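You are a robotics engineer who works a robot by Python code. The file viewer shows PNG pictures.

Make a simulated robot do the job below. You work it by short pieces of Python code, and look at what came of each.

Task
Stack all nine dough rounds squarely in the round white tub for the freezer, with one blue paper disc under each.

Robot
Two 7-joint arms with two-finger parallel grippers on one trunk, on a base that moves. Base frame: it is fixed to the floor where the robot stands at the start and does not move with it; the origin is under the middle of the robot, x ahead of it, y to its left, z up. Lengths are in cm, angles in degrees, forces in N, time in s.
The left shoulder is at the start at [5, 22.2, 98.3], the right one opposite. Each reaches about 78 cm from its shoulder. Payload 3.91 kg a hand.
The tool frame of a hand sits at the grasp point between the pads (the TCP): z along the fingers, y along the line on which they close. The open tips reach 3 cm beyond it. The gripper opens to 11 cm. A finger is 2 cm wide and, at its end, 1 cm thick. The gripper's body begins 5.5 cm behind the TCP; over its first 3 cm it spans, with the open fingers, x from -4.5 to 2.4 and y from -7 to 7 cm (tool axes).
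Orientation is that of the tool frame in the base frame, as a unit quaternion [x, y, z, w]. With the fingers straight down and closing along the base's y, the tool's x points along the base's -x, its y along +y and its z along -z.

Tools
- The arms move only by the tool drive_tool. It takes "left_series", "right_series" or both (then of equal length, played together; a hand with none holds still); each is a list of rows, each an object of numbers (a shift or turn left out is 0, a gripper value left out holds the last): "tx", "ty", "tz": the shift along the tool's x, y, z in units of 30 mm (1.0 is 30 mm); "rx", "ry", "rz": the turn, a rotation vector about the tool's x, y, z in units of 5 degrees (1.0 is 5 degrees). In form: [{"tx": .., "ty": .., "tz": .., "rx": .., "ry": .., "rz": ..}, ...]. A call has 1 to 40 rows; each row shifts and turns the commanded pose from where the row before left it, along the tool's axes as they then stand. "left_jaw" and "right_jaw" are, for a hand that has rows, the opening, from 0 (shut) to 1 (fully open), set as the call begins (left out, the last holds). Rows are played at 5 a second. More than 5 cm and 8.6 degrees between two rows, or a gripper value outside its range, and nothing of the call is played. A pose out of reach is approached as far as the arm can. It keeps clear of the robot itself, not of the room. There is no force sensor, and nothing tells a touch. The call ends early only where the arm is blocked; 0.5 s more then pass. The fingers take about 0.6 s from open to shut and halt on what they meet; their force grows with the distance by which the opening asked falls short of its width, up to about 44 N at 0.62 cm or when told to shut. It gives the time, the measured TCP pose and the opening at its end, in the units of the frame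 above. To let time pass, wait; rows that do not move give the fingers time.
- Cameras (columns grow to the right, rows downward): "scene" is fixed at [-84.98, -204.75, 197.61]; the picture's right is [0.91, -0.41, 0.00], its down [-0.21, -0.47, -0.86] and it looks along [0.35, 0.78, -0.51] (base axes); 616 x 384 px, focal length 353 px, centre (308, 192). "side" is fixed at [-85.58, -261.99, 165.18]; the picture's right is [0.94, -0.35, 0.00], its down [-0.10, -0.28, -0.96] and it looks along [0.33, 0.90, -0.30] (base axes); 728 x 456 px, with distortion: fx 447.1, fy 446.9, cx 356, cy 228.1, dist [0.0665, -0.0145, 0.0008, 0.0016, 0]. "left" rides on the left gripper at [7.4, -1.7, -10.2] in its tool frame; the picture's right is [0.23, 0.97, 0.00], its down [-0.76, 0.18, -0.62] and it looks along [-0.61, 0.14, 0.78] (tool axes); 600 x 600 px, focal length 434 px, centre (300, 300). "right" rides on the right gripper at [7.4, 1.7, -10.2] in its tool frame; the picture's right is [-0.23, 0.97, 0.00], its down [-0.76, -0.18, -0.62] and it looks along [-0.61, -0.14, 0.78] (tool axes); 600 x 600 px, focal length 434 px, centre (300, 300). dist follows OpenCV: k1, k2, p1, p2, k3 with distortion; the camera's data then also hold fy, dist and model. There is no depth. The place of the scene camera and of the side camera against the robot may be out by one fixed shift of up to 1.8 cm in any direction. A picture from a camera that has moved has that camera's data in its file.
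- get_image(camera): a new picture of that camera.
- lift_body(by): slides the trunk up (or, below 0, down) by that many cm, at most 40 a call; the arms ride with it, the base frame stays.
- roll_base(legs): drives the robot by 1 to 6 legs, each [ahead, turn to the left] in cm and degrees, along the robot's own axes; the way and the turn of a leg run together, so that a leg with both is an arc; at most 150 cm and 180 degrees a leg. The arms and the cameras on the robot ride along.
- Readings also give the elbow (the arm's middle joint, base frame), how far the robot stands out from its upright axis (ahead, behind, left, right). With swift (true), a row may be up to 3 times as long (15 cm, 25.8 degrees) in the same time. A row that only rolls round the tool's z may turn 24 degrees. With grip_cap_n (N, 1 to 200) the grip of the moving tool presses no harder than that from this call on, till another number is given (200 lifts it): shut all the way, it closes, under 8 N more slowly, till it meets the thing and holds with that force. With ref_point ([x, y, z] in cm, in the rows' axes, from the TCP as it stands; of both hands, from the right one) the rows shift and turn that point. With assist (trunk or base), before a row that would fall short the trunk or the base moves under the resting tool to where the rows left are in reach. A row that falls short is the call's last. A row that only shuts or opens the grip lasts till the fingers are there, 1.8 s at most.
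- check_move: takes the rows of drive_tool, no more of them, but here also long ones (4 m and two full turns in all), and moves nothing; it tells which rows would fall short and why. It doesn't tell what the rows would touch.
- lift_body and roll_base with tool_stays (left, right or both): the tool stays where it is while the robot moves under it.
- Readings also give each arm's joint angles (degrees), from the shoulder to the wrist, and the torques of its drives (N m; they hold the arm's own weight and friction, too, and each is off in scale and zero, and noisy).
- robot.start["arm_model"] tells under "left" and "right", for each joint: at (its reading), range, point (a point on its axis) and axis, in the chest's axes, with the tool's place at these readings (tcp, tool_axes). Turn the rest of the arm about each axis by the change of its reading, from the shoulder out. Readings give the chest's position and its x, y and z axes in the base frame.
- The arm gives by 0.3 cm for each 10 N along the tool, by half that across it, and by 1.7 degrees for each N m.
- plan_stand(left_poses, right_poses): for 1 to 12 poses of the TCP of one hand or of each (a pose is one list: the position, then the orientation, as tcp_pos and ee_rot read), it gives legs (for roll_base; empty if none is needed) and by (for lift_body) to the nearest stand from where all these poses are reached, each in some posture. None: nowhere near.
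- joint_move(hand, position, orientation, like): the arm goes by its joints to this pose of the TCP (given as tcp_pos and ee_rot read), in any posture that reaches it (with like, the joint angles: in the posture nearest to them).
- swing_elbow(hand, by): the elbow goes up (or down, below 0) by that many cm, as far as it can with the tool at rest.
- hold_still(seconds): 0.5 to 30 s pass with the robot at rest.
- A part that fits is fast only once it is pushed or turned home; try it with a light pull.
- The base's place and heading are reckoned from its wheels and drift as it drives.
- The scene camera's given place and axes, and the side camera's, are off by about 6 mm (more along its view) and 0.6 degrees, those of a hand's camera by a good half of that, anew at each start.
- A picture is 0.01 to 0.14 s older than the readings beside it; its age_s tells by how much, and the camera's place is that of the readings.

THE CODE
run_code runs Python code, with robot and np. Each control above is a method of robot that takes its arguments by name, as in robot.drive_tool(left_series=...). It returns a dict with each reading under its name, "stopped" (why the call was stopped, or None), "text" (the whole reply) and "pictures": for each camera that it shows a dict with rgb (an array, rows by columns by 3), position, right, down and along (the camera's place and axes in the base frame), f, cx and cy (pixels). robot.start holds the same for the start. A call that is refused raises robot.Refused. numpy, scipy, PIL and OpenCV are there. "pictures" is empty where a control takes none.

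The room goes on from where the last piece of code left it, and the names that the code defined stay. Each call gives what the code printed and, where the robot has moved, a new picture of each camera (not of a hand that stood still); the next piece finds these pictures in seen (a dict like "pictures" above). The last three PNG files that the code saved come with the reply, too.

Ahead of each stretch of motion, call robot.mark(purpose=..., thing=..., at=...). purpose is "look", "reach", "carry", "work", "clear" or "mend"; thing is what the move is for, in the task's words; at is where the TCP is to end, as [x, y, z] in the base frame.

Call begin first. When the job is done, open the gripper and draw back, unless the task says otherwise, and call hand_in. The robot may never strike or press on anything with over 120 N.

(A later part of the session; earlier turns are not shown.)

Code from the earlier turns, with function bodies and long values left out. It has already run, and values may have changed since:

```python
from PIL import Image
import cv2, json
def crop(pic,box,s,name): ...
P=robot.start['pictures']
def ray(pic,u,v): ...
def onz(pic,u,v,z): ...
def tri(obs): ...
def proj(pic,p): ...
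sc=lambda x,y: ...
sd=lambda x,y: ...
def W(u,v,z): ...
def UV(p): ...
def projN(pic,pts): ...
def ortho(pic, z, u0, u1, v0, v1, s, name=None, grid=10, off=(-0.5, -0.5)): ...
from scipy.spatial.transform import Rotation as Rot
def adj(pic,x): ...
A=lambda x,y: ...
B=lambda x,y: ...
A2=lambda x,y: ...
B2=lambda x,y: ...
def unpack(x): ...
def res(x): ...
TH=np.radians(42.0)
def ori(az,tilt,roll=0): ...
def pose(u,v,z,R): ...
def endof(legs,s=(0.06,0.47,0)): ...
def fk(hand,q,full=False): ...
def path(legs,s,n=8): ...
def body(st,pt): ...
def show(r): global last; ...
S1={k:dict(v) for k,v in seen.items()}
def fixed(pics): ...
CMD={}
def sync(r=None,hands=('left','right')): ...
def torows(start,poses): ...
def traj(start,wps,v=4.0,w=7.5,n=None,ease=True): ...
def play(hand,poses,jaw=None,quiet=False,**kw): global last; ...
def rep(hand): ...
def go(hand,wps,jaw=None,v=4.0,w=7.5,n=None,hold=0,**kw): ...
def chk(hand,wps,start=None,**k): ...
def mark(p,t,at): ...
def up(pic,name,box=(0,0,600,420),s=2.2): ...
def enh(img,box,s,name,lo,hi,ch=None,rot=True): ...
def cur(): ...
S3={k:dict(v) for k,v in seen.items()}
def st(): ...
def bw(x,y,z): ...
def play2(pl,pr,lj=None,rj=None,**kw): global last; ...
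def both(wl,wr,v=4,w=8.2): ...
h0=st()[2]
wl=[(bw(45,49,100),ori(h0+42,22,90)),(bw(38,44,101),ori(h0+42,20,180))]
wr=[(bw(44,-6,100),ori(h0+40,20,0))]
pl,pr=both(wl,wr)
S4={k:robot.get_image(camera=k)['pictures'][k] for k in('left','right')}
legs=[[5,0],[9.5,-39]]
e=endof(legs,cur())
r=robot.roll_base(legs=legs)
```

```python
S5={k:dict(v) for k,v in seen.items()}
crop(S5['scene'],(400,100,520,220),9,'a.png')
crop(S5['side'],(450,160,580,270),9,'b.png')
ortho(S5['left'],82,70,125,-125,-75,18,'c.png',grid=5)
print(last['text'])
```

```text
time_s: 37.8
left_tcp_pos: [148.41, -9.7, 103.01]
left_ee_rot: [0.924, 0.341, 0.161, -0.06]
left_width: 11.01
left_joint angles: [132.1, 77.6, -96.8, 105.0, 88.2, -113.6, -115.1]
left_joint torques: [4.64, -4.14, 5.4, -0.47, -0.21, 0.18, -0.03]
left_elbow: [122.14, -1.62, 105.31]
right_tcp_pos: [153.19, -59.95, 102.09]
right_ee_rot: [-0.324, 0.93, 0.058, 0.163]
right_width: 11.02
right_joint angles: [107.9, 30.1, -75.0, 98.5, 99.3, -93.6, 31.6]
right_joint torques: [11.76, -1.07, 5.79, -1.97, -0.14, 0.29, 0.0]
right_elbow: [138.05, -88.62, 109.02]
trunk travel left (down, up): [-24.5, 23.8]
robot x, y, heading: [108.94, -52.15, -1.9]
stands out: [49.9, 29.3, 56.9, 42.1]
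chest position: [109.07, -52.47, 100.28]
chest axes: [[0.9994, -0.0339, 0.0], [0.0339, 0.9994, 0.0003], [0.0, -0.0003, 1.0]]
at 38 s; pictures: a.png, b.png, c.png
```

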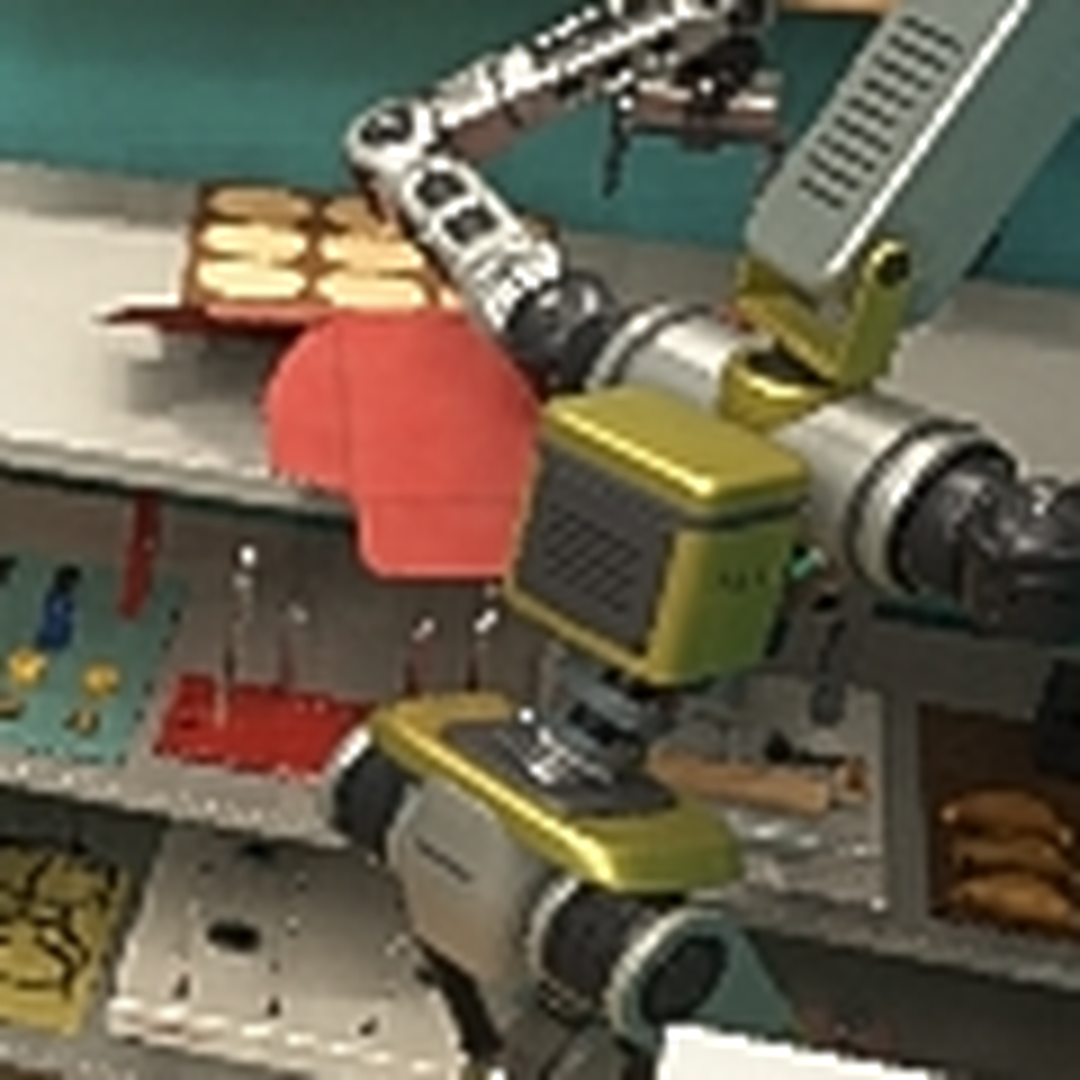

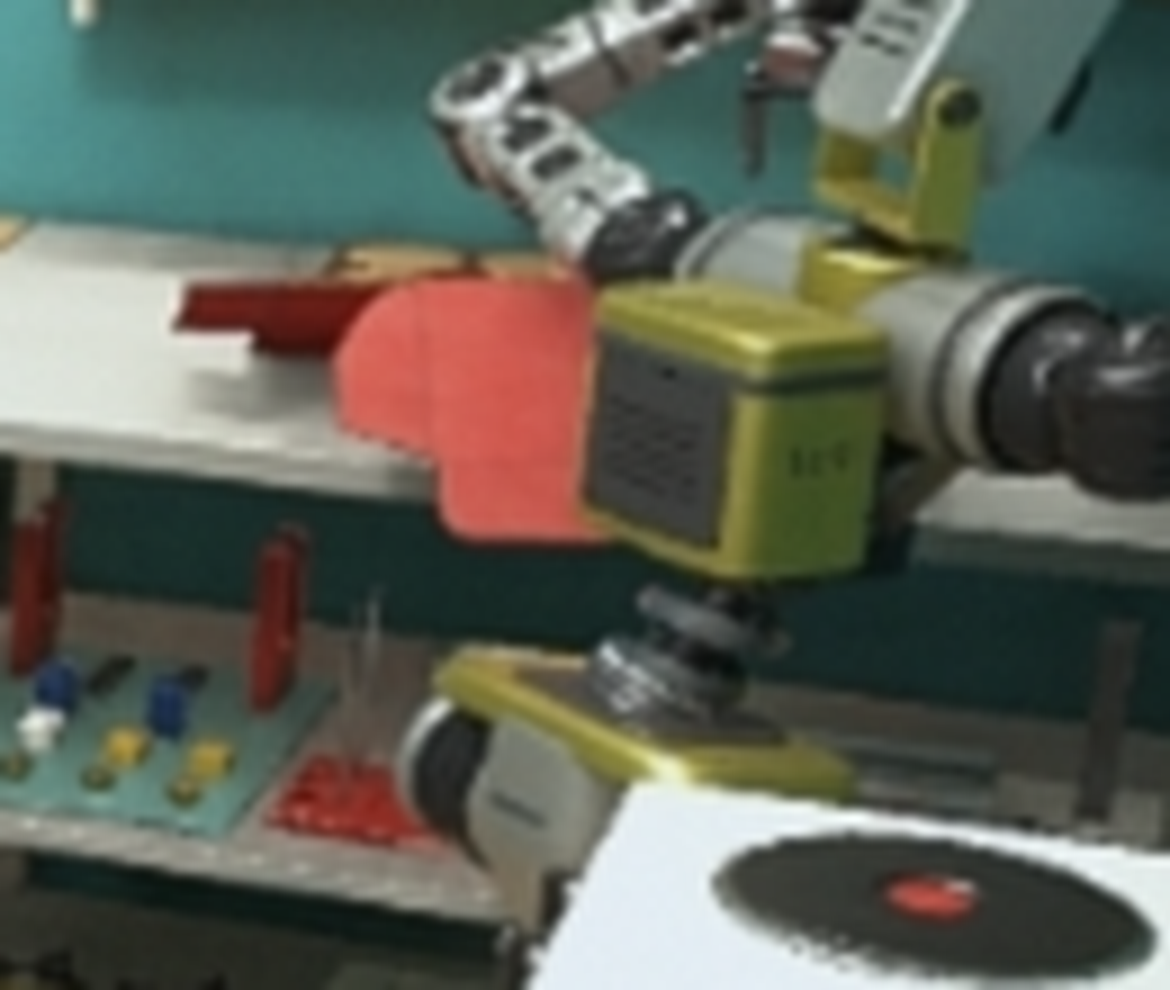

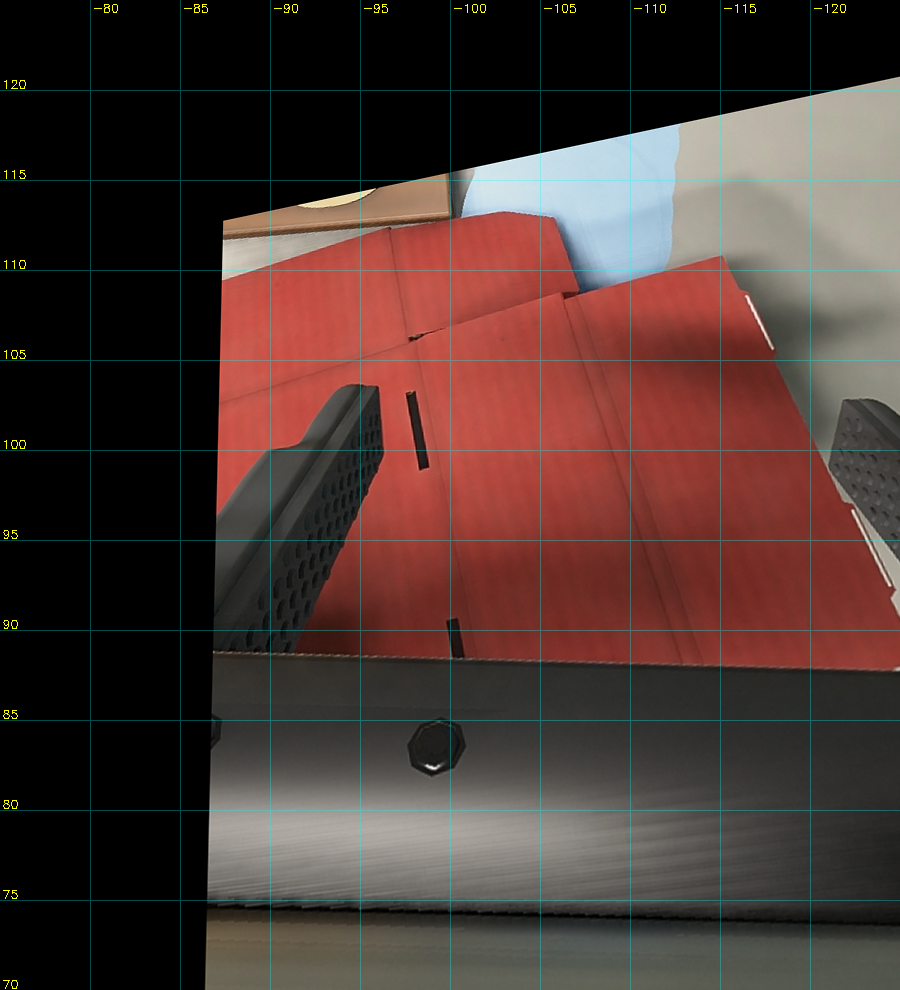

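```python
ortho(S5['right'],82,60,155,-180,-110,11,'a.png',grid=5)
f1,f2=fixed(S5)
a5=lambda x,y:(400+x/9,100+y/9); b5=lambda x,y:(450+x/9,160+y/9)
for n,a,b in [('near-left corner',(375,575),(455,538)),('ear crease near',(352,495),(437,455)),('ear tip',(275,475),(345,428)),('ridge left',(335,315),(415,282)),('tab near-left',(100,320),(188,285)),('left finger',(608,192),(752,175)),('board bl',(203,183),(345,245))]:
    p,e=tri([(f1,*a5(*a)),(f2,*b5(*b))]);print(n,UV(p),e)
R=Rot.from_quat(last['left_ee_rot'])
for sgn in(1,-1):
    p=np.array(last['left_tcp_pos'])+R.apply([0,sgn*6,3]);print(UV(p),(proj(f1,p)-[400,100])*9,(proj(f2,p)-[450,160])*9)
for k in('left_elbow','right_elbow'):
    print(k,proj(f1,last[k]),proj(f2,last[k]),(proj(f1,last[k])-[400,100])*9,(proj(f2,last[k])-[450,160])*9)
d=np.hstack([np.array(Image.fromarray(x['rgb']).crop((405,112,485,152)).resize((640,320),Image.LANCZOS)) for x in(P['scene'],S5['scene'])])
e=np.hstack([np.array(Image.fromarray(x['rgb']).crop((405,112,485,152)).resize((640,320),Image.LANCZOS)) for x in(S3['scene'],S1['scene'])])
Image.fromarray(np.vstack([d,e])).save('b.png')
crop(S5['scene'],(400,160,500,270),9,'c.png')
```

```text
near-left corner [ 58.83 -89.58  80.32] [0.08, 0.08]
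ear crease near [ 65.09 -86.57  84.61] [0.15, 0.15]
ear tip [ 61.83 -80.38  86.76] [0.19, 0.19]
ridge left [ 79.53 -81.62  94.63] [0.2, 0.2]
tab near-left [ 81.4  -62.8   91.48] [1.13, 1.13]
left finger [ 107.79 -101.7    99.43] [0.05, 0.05]
board bl [149.78 -62.47  81.97] [0.03, 0.03]
[ 104.66 -112.54  100.18] [738.37 210.3 ] [897.55 182.6 ]
[ 104.97 -100.54  100.19] [594.11 192.21] [733.02 169.98]
left_elbow [442.55 118.27] [502.48 173.65] [382.99 164.44] [472.36 122.83]
right_elbow [566.17 150.53] [634.17 191.26] [1495.49  454.74] [1657.55  281.3 ]
at 38 s; pictures: a.png, b.png, c.png
```

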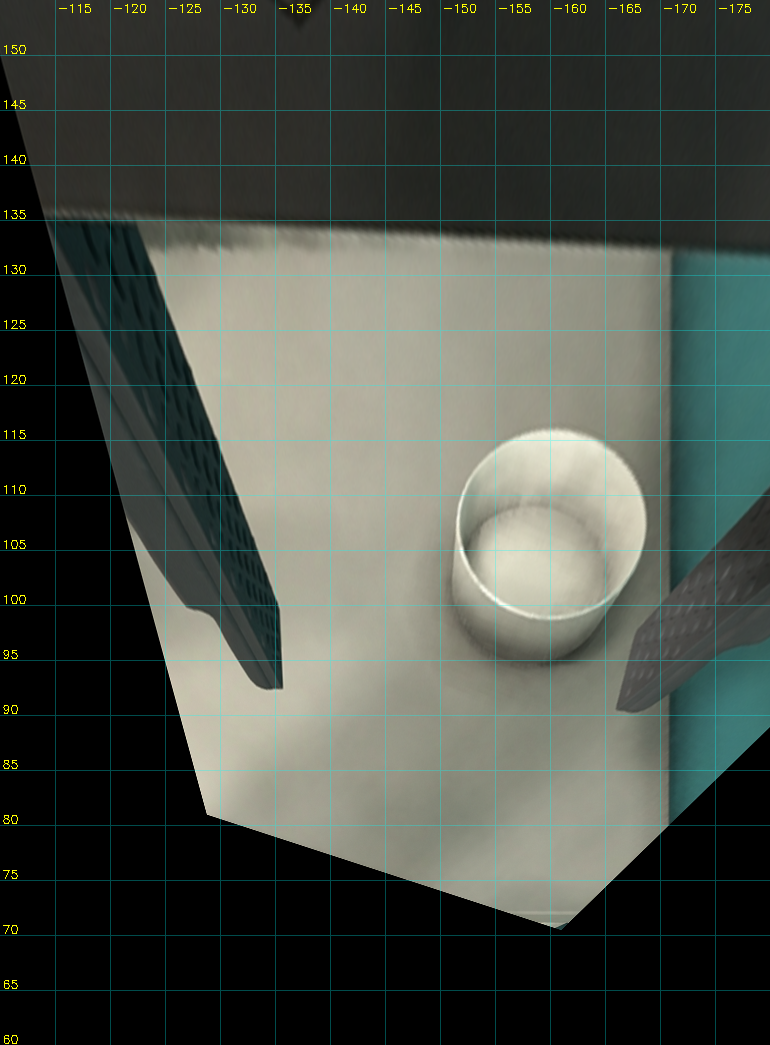

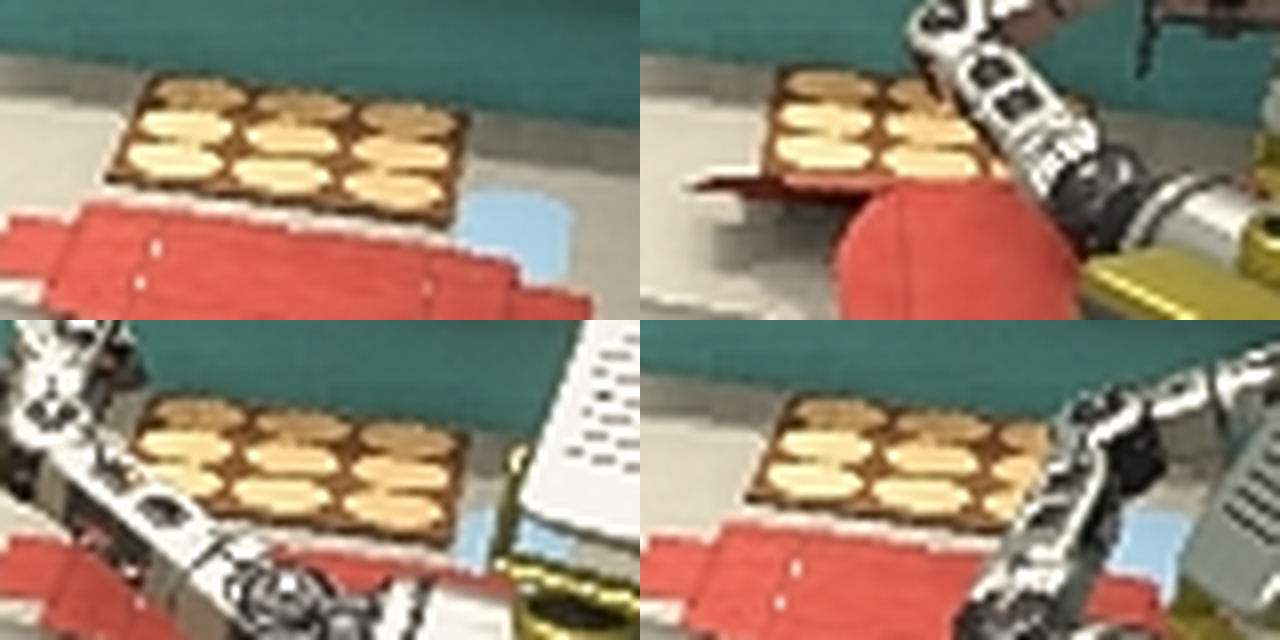

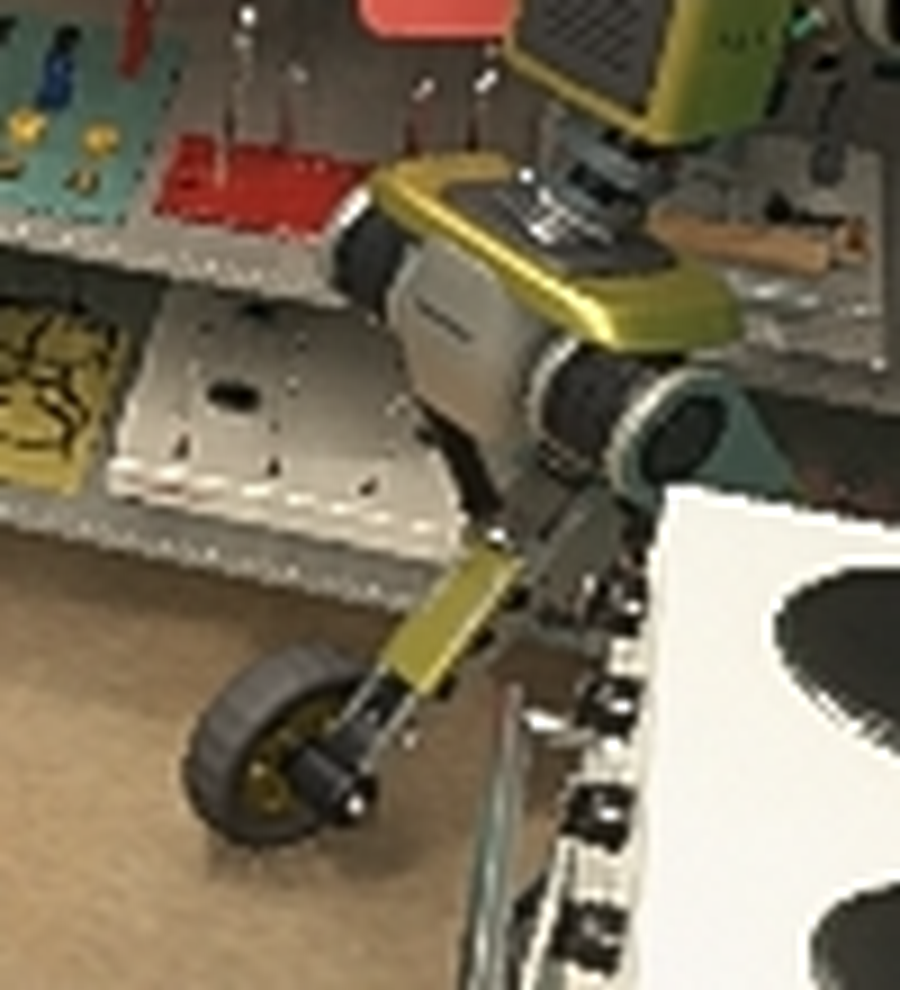

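```python
legs=[[-9.5,40.5]]
e=endof(legs,cur());print(e)
mark('mend','red carton blank',W(*body(e,(38,44)),103))
r=robot.roll_base(legs=legs);show(r);sync()
S6={k:robot.get_image(camera=k)['pictures'][k] for k in('left','right','scene','side')}
crop(S6['scene'],(400,100,520,220),8,'a.png')
ortho(S6['right'],82,70,150,-130,-50,12,'b.png',grid=5)
ortho(S6['left'],82,40,110,-110,-40,12,'c.png',grid=5)
```

```text
[  37.54 -107.92   -3.4 ]
t 40.3 stopped None base [  37.8  -108.15] -2.3 chest [  37.62 -108.3   100.29]
left [ 77.08 -65.86 102.99] w 11.01 q [132.0, 77.6, -96.7, 105.0, 88.2, -113.6, -115.1] elb [ 51.06 -57.98 105.65] tq [4.91, -5.12, 5.53, -0.92, -0.18, 0.03, -0.06]
right [  81.65 -116.01  101.96] w 11.02 q [107.9, 30.1, -74.9, 98.4, 99.2, -93.6, 31.6] elb [  66.63 -144.86  108.65] tq [11.59, -0.39, 5.94, -1.77, -0.19, 0.34, 0.01]
at 40 s; pictures: scene, right, left, side, a.png, b.png, c.png
```

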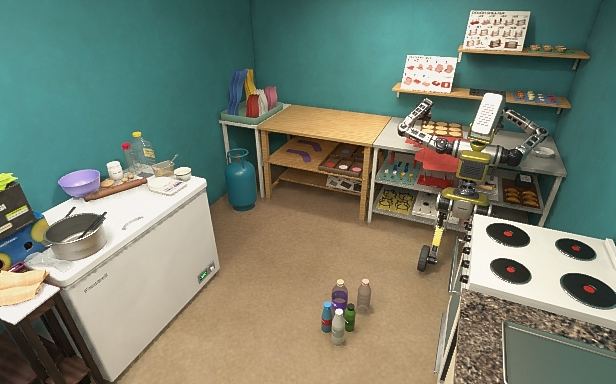

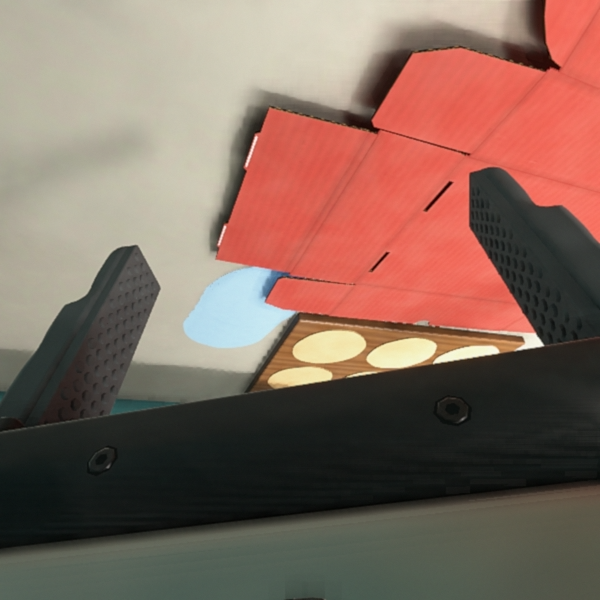

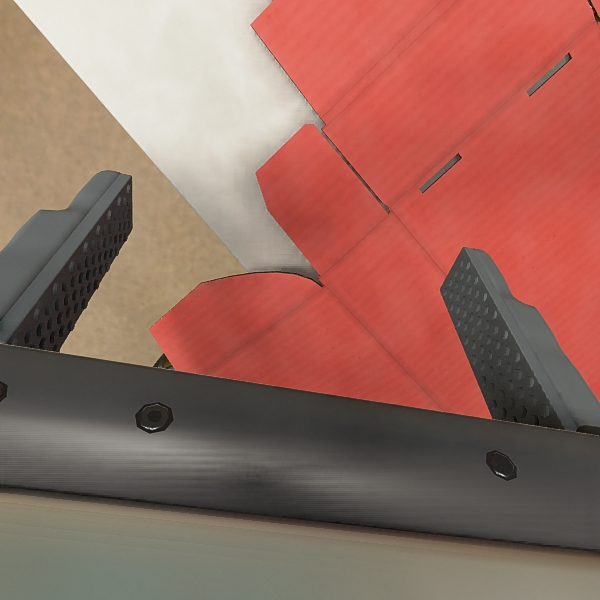

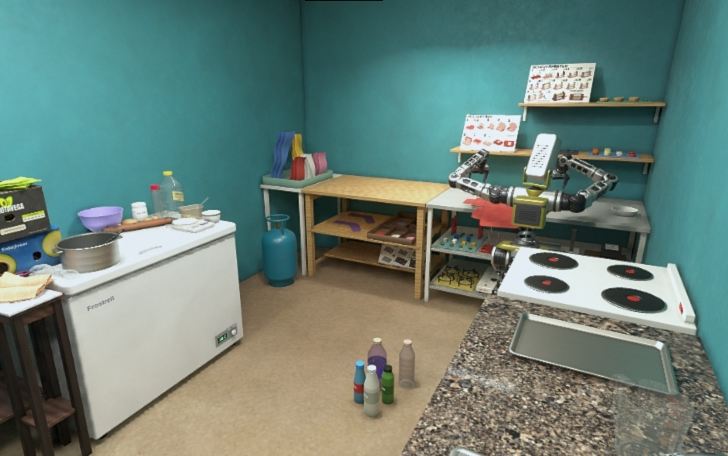

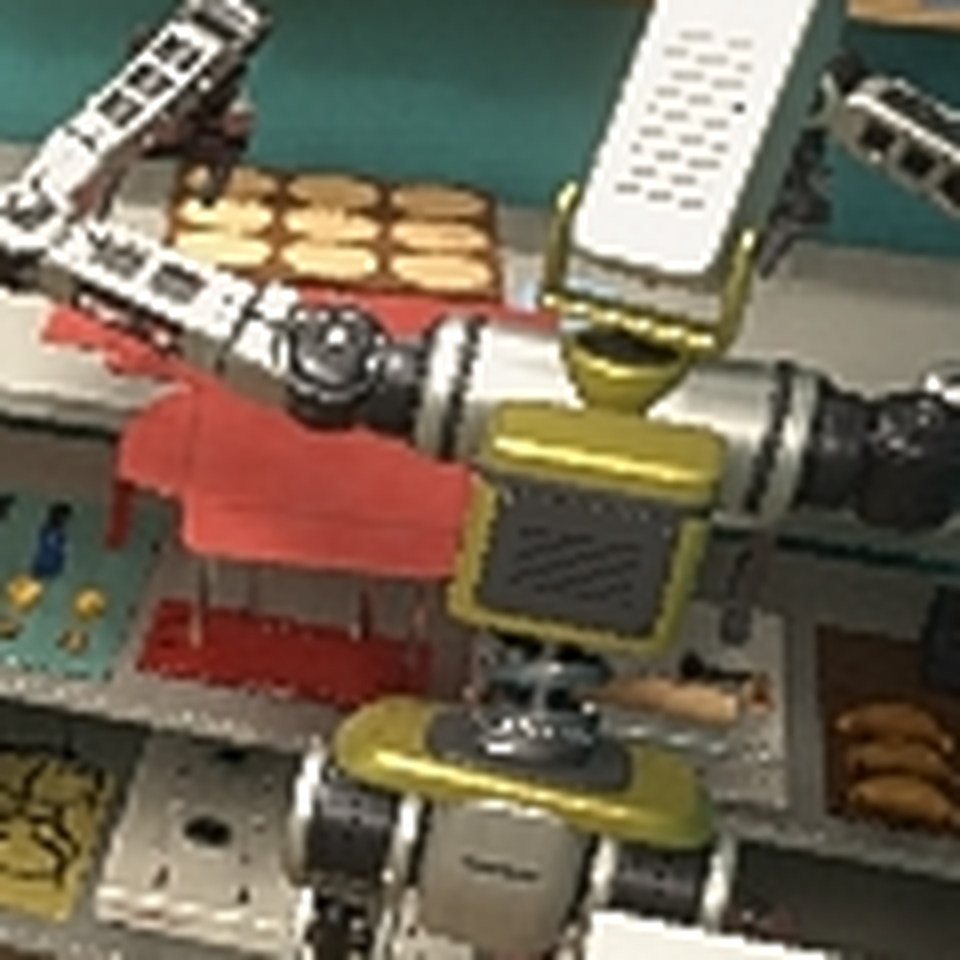

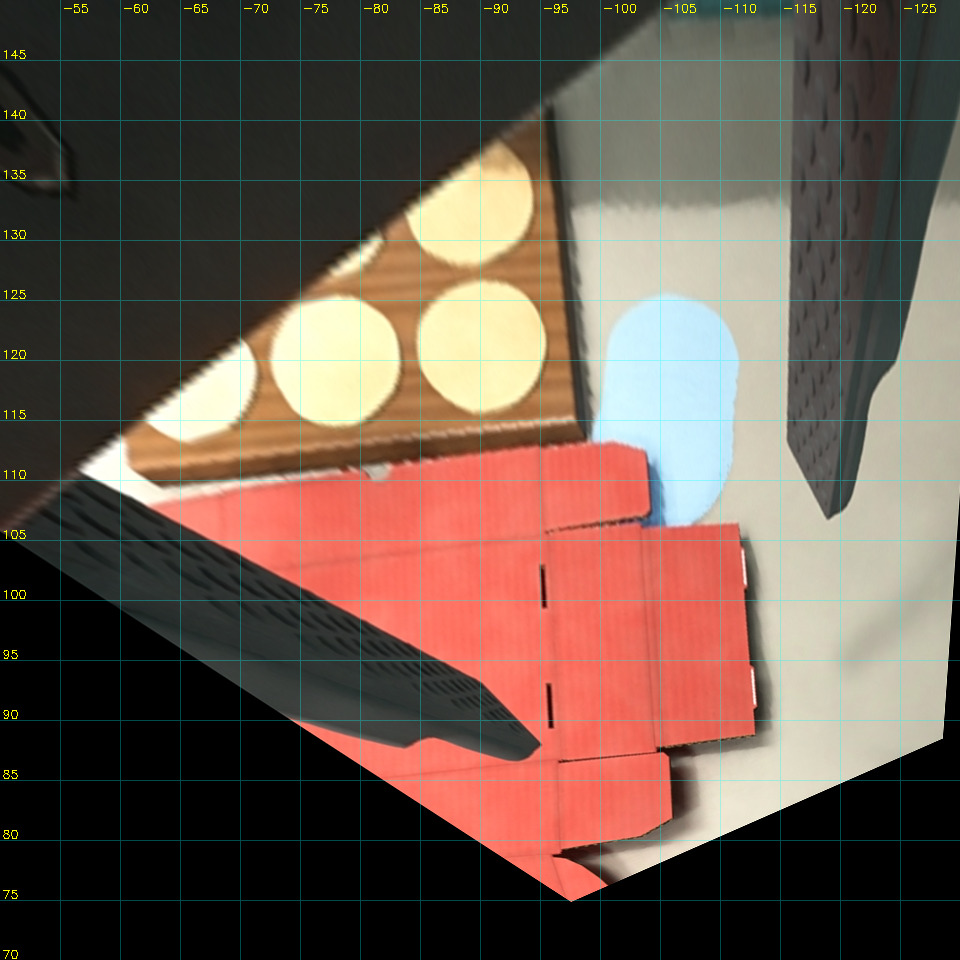

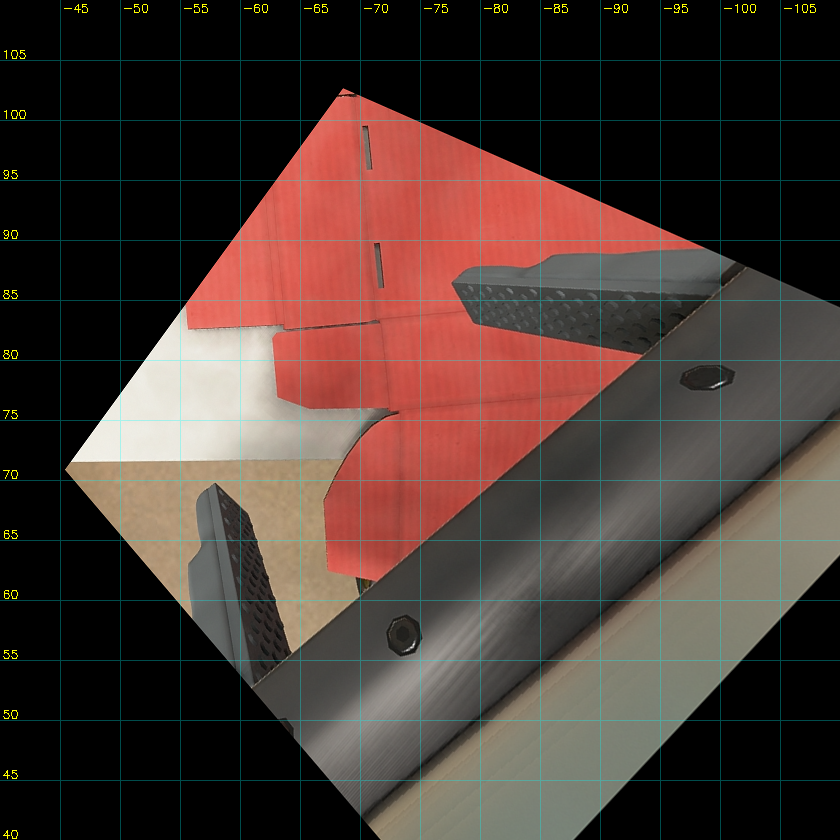

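```python
def avg(cam,n=8):
    ps=[robot.get_image(camera=cam)['pictures'][cam] for i in range(n)]
    q=dict(ps[-1]);q['f32']=np.mean([p['rgb'].astype('f4') for p in ps],0);q['rgb']=np.round(q['f32']).astype('u1');return q
def hpass(q,ch=0,gain=60,s2=3):
    g=q['f32'][...,ch];hp=cv2.GaussianBlur(g,(0,0),.6)-cv2.GaussianBlur(g,(0,0),s2)
    t=dict(q);t['rgb']=np.repeat(np.clip(128+hp*gain,0,255).astype('u1')[...,None],3,2);return t
q=avg('right')
Image.fromarray(np.hstack([ortho(q,82,98,130,-115,-95,28,grid=2),ortho(hpass(q),82,98,130,-115,-95,28,grid=0)])).save('a.png')
f1,f2=fixed(S6)
crop(S6['side'],(450,160,580,270),9,'b.png')
crop(S6['right'],(160,0,600,400),3,'c.png')
```

```text
at 40 s; pictures: a.png, b.png, c.png
```

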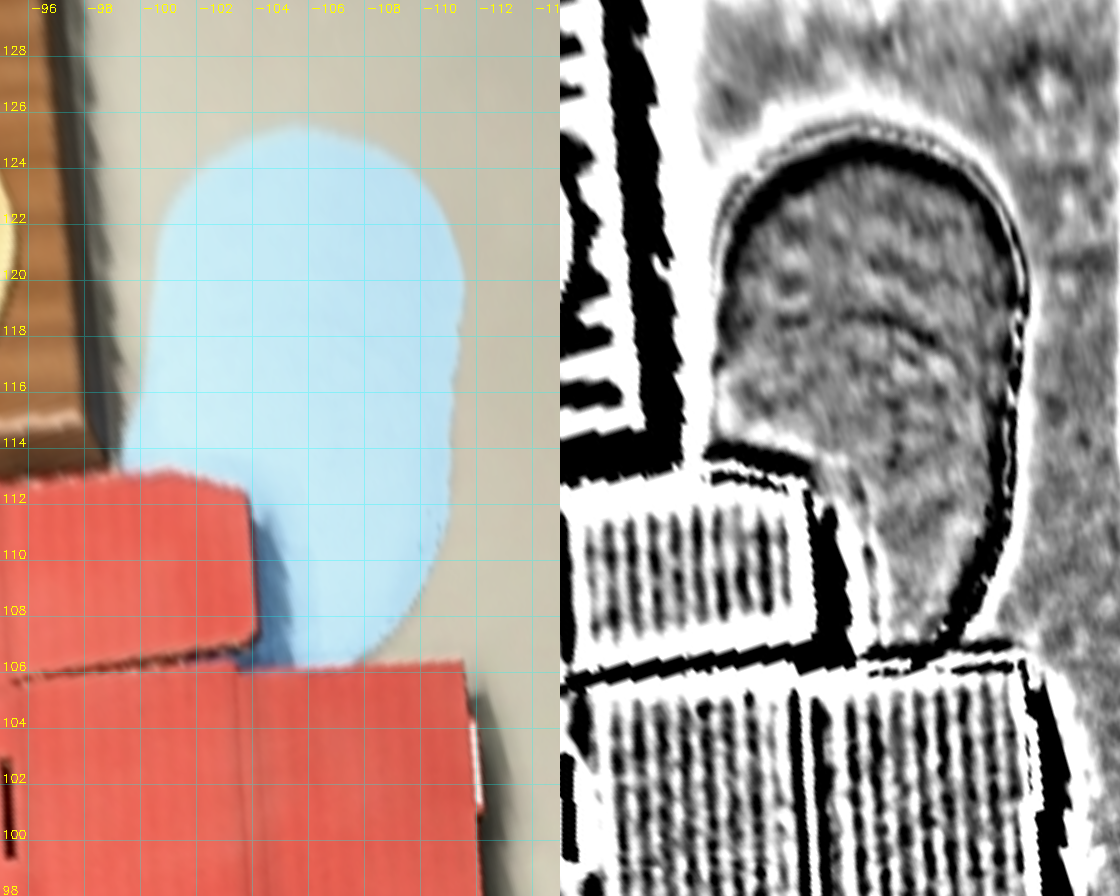

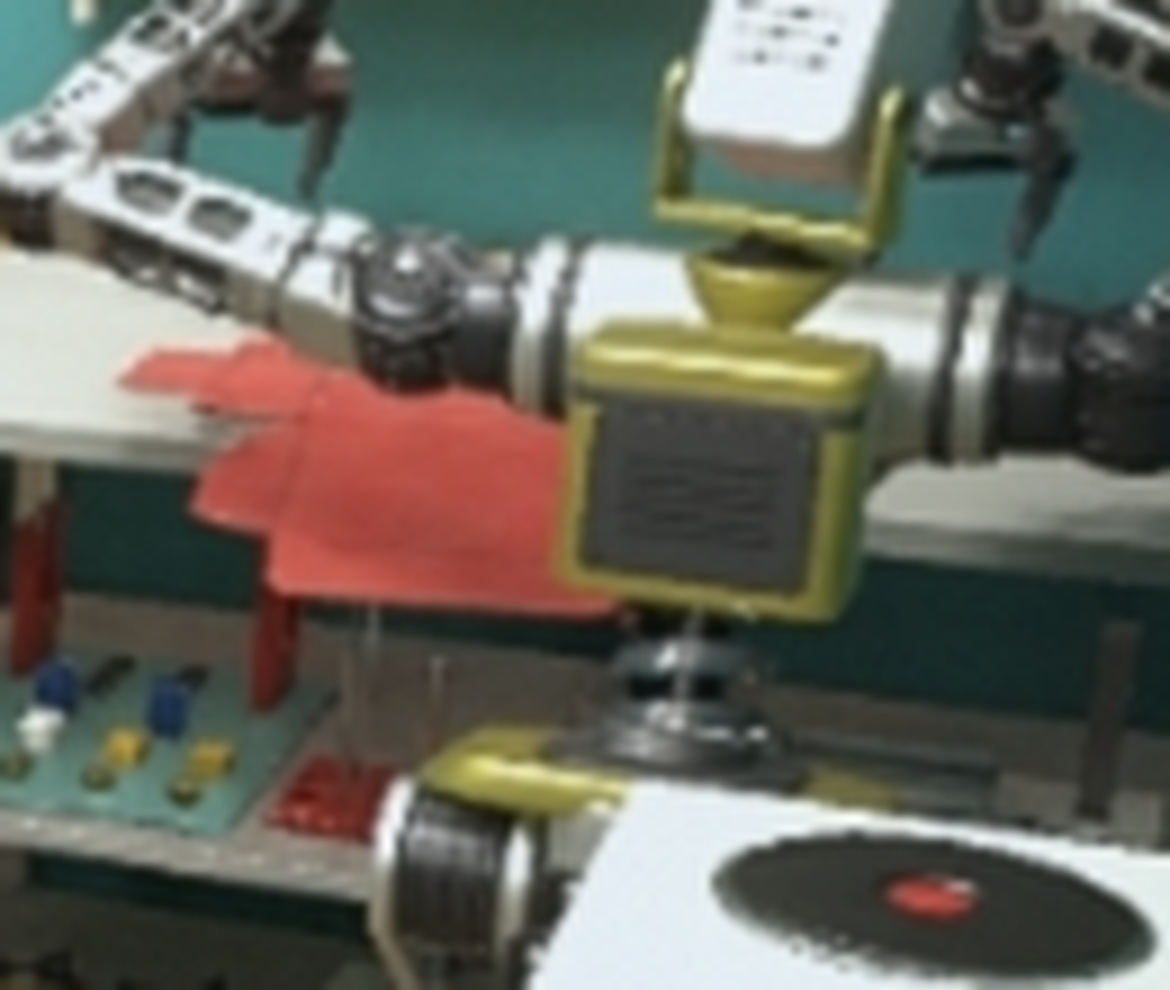

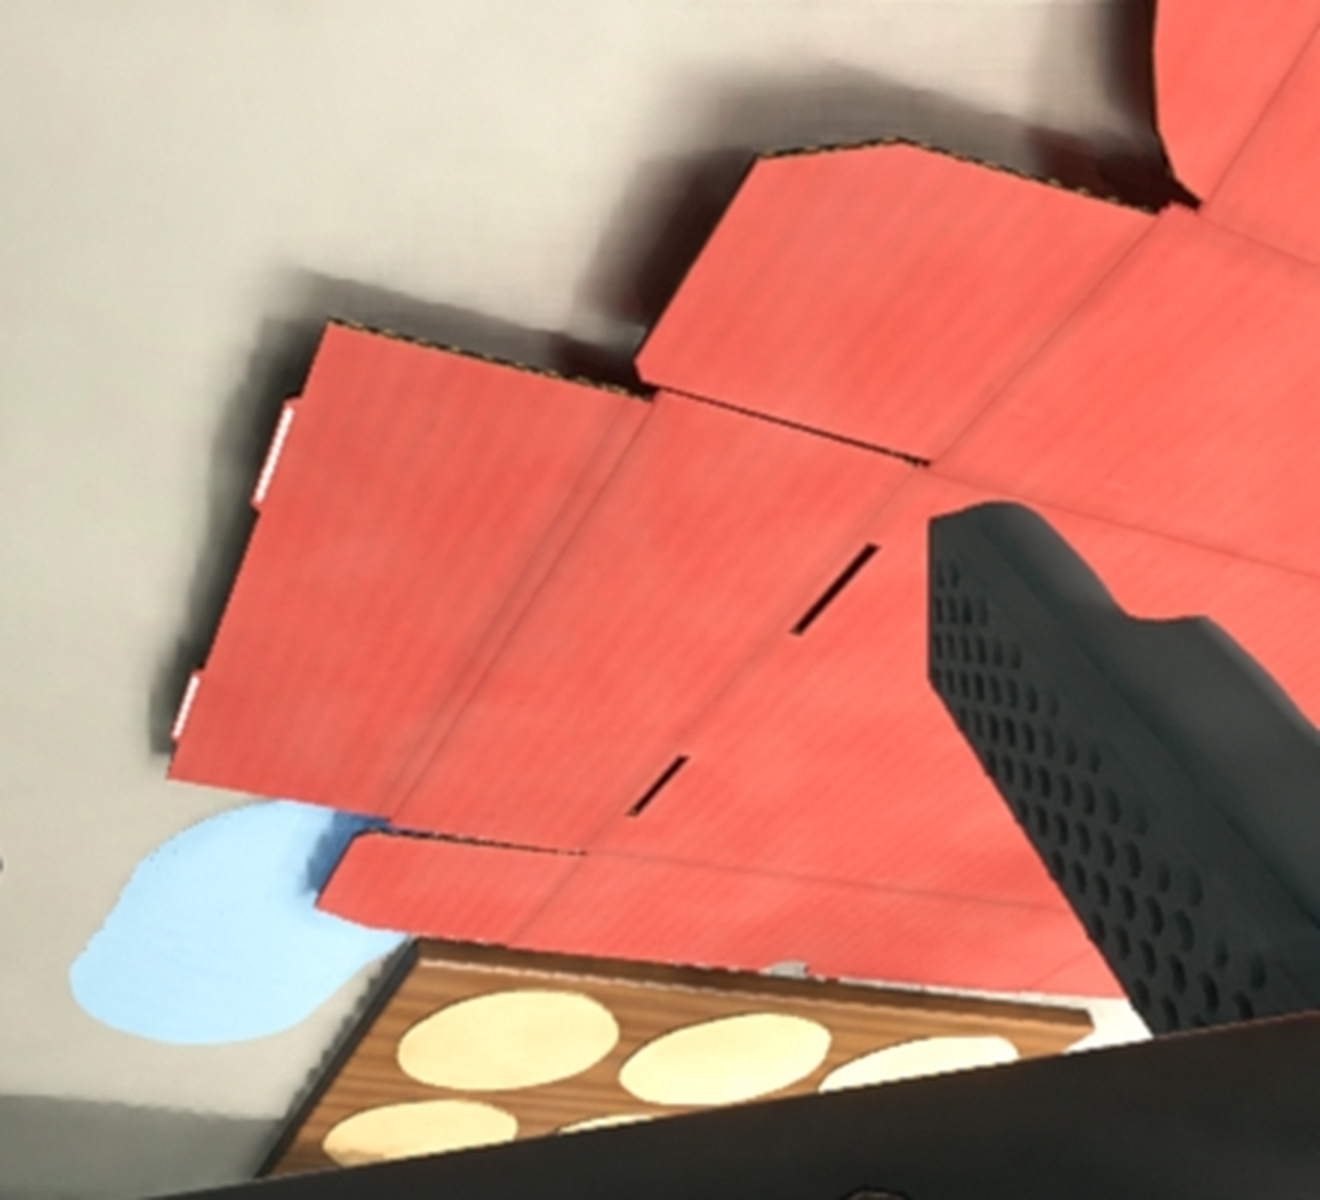

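```python
ZT=82.0
def tipdrop(tilt): return 3*np.cos(np.radians(tilt))+1*np.sin(np.radians(abs(tilt)))
def contact(u,v,z,az,tilt,roll=180):
    """TCP pose with the lowest fingertip edge at (u,v,z)"""
    R=ori(az,tilt,roll)
    xs=-1 if R.apply([1,0,0])[2]>1e-6 else (1 if R.apply([1,0,0])[2]<-1e-6 else 0)
    return (W(u,v,z)-R.apply([xs*1.0,0,3]),R)
TUB0=np.array([101.7,-158.1])
Rt=ori(-25,8,90)
rim=TUB0-7.25*np.array([np.cos(np.radians(-25)),np.sin(np.radians(-25))])
gp=W(rim[0],rim[1],84.2)-Rt.apply([0,0,2.0])
wr=[(W(86,-138,99),ori(5,14,45)),(gp-Rt.apply([0,0,7]),Rt)]
wl=[contact(89,-80,87,30,15)]
pl,pr=both(wl,wr);print(len(pl))
pr2=pr+traj(pr[-1],[(gp,Rt)])
print(robot.check_move(right_series=torows(CMD['right'],pr2))['text'])
pl2=pl+traj(pl[-1],[contact(89,-80,82.2,30,15)]);pl2+=traj(pl2[-1],[contact(83,-58,82.2,25,15)])
print(robot.check_move(left_series=torows(CMD['left'],pl2))['text'])
```

```text
20
every row is in reach
every row is in reach
at 40 s; pictures: scene, side
```

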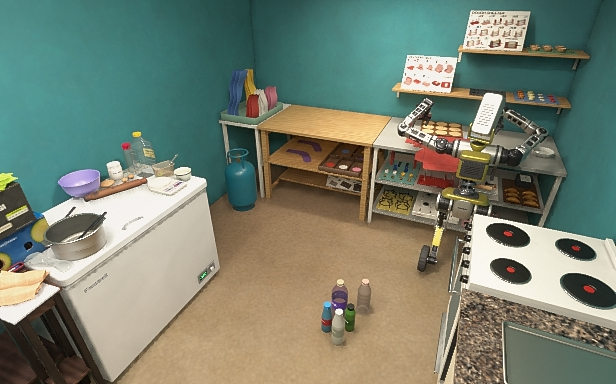

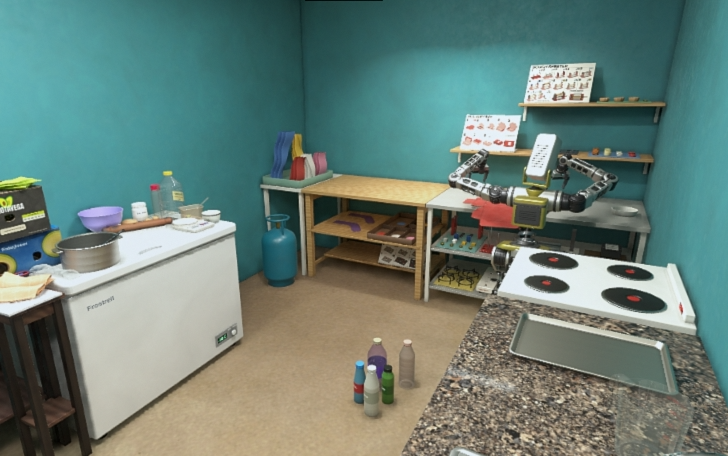

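```python
mark('mend','red carton blank',contact(89,-80,82.2,30,15)[0])
ps=traj(CMD['left'],[contact(88,-79,88,30,15),contact(89,-80,84,30,15)],v=3.5)
ps+=traj(ps[-1],[contact(89,-80,82.2,30,15)],v=0.6)
play('left',ps)
q=robot.get_image(camera='right')['pictures']['right'];up(q,'a.png')
```

```text
t 43.2 left [ 89.   -79.93  85.46] err [-0.17 -0.02  0.1 ] 0.3 w 11.01 q [106.5, 54.3, -105.6, 97.5, 84.7, -82.4, -104.9] elb [ 62.47 -64.06 105.57] chest z 100.28
at 43 s; pictures: scene, left, side, a.png
```

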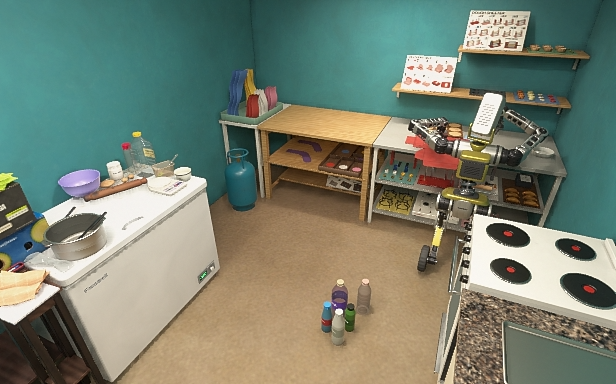

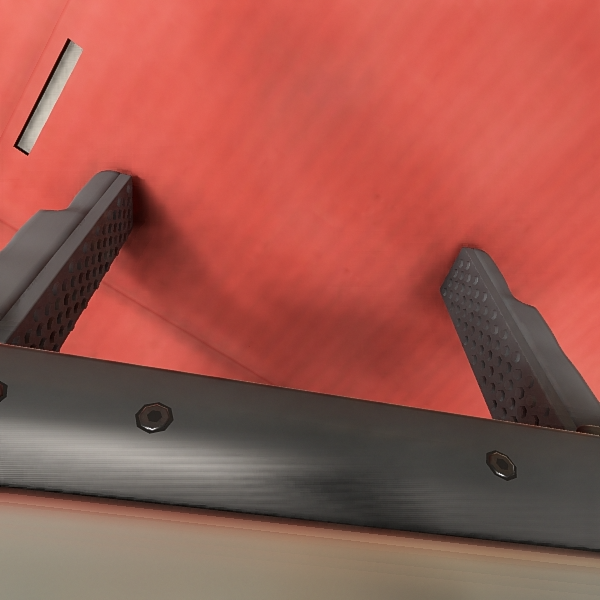

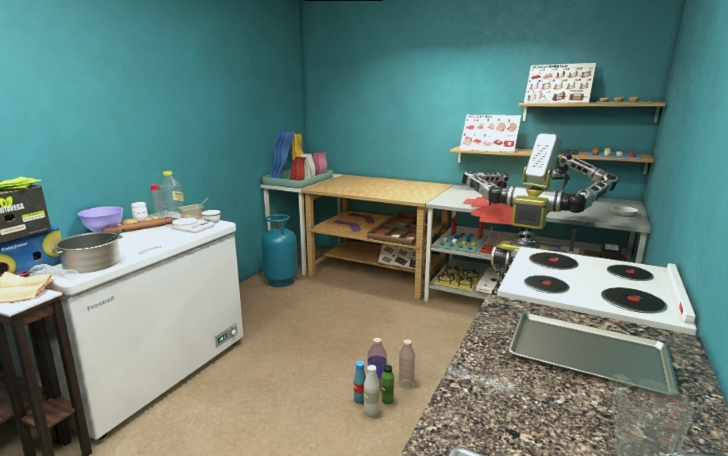

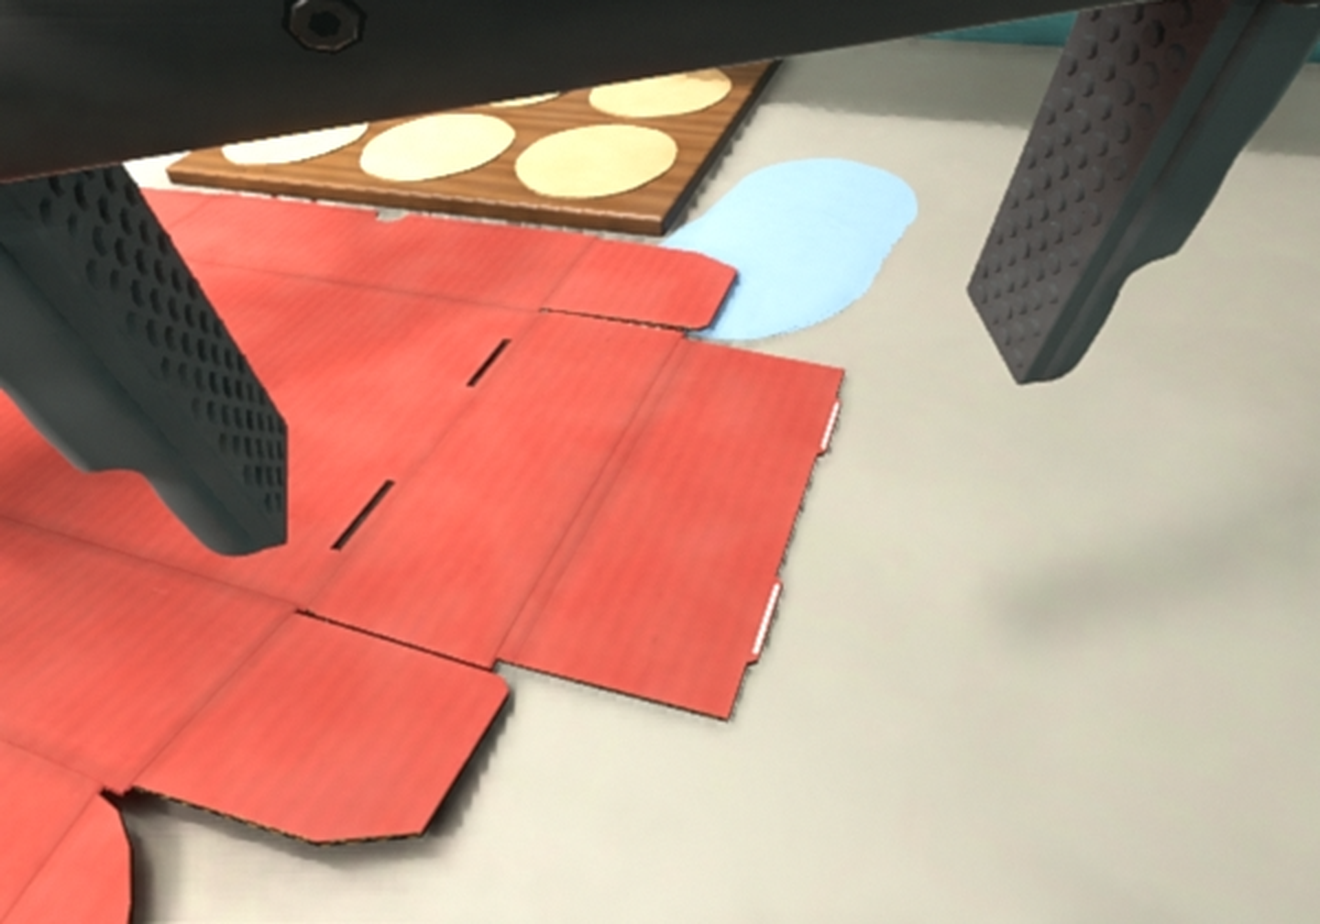

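```python
mark('mend','red carton blank',contact(84,-58.5,82.1,25,15)[0])
ps=traj(CMD['left'],[contact(86.8,-73,82.1,28.5,15)],v=1.8)
play('left',ps)
q=robot.get_image(camera='right')['pictures']['right'];up(q,'a.png');ortho(q,82,70,150,-130,-50,12,'b.png',grid=5)
```

```text
t 44.8 left [ 86.82 -72.94  85.45] err [-0.14 -0.03  0.19] 0.2 w 11.01 q [107.0, 66.2, -104.9, 100.2, 83.2, -82.8, -115.3] elb [ 57.97 -60.3  103.92] chest z 100.28
at 45 s; pictures: scene, left, side, a.png, b.png
```

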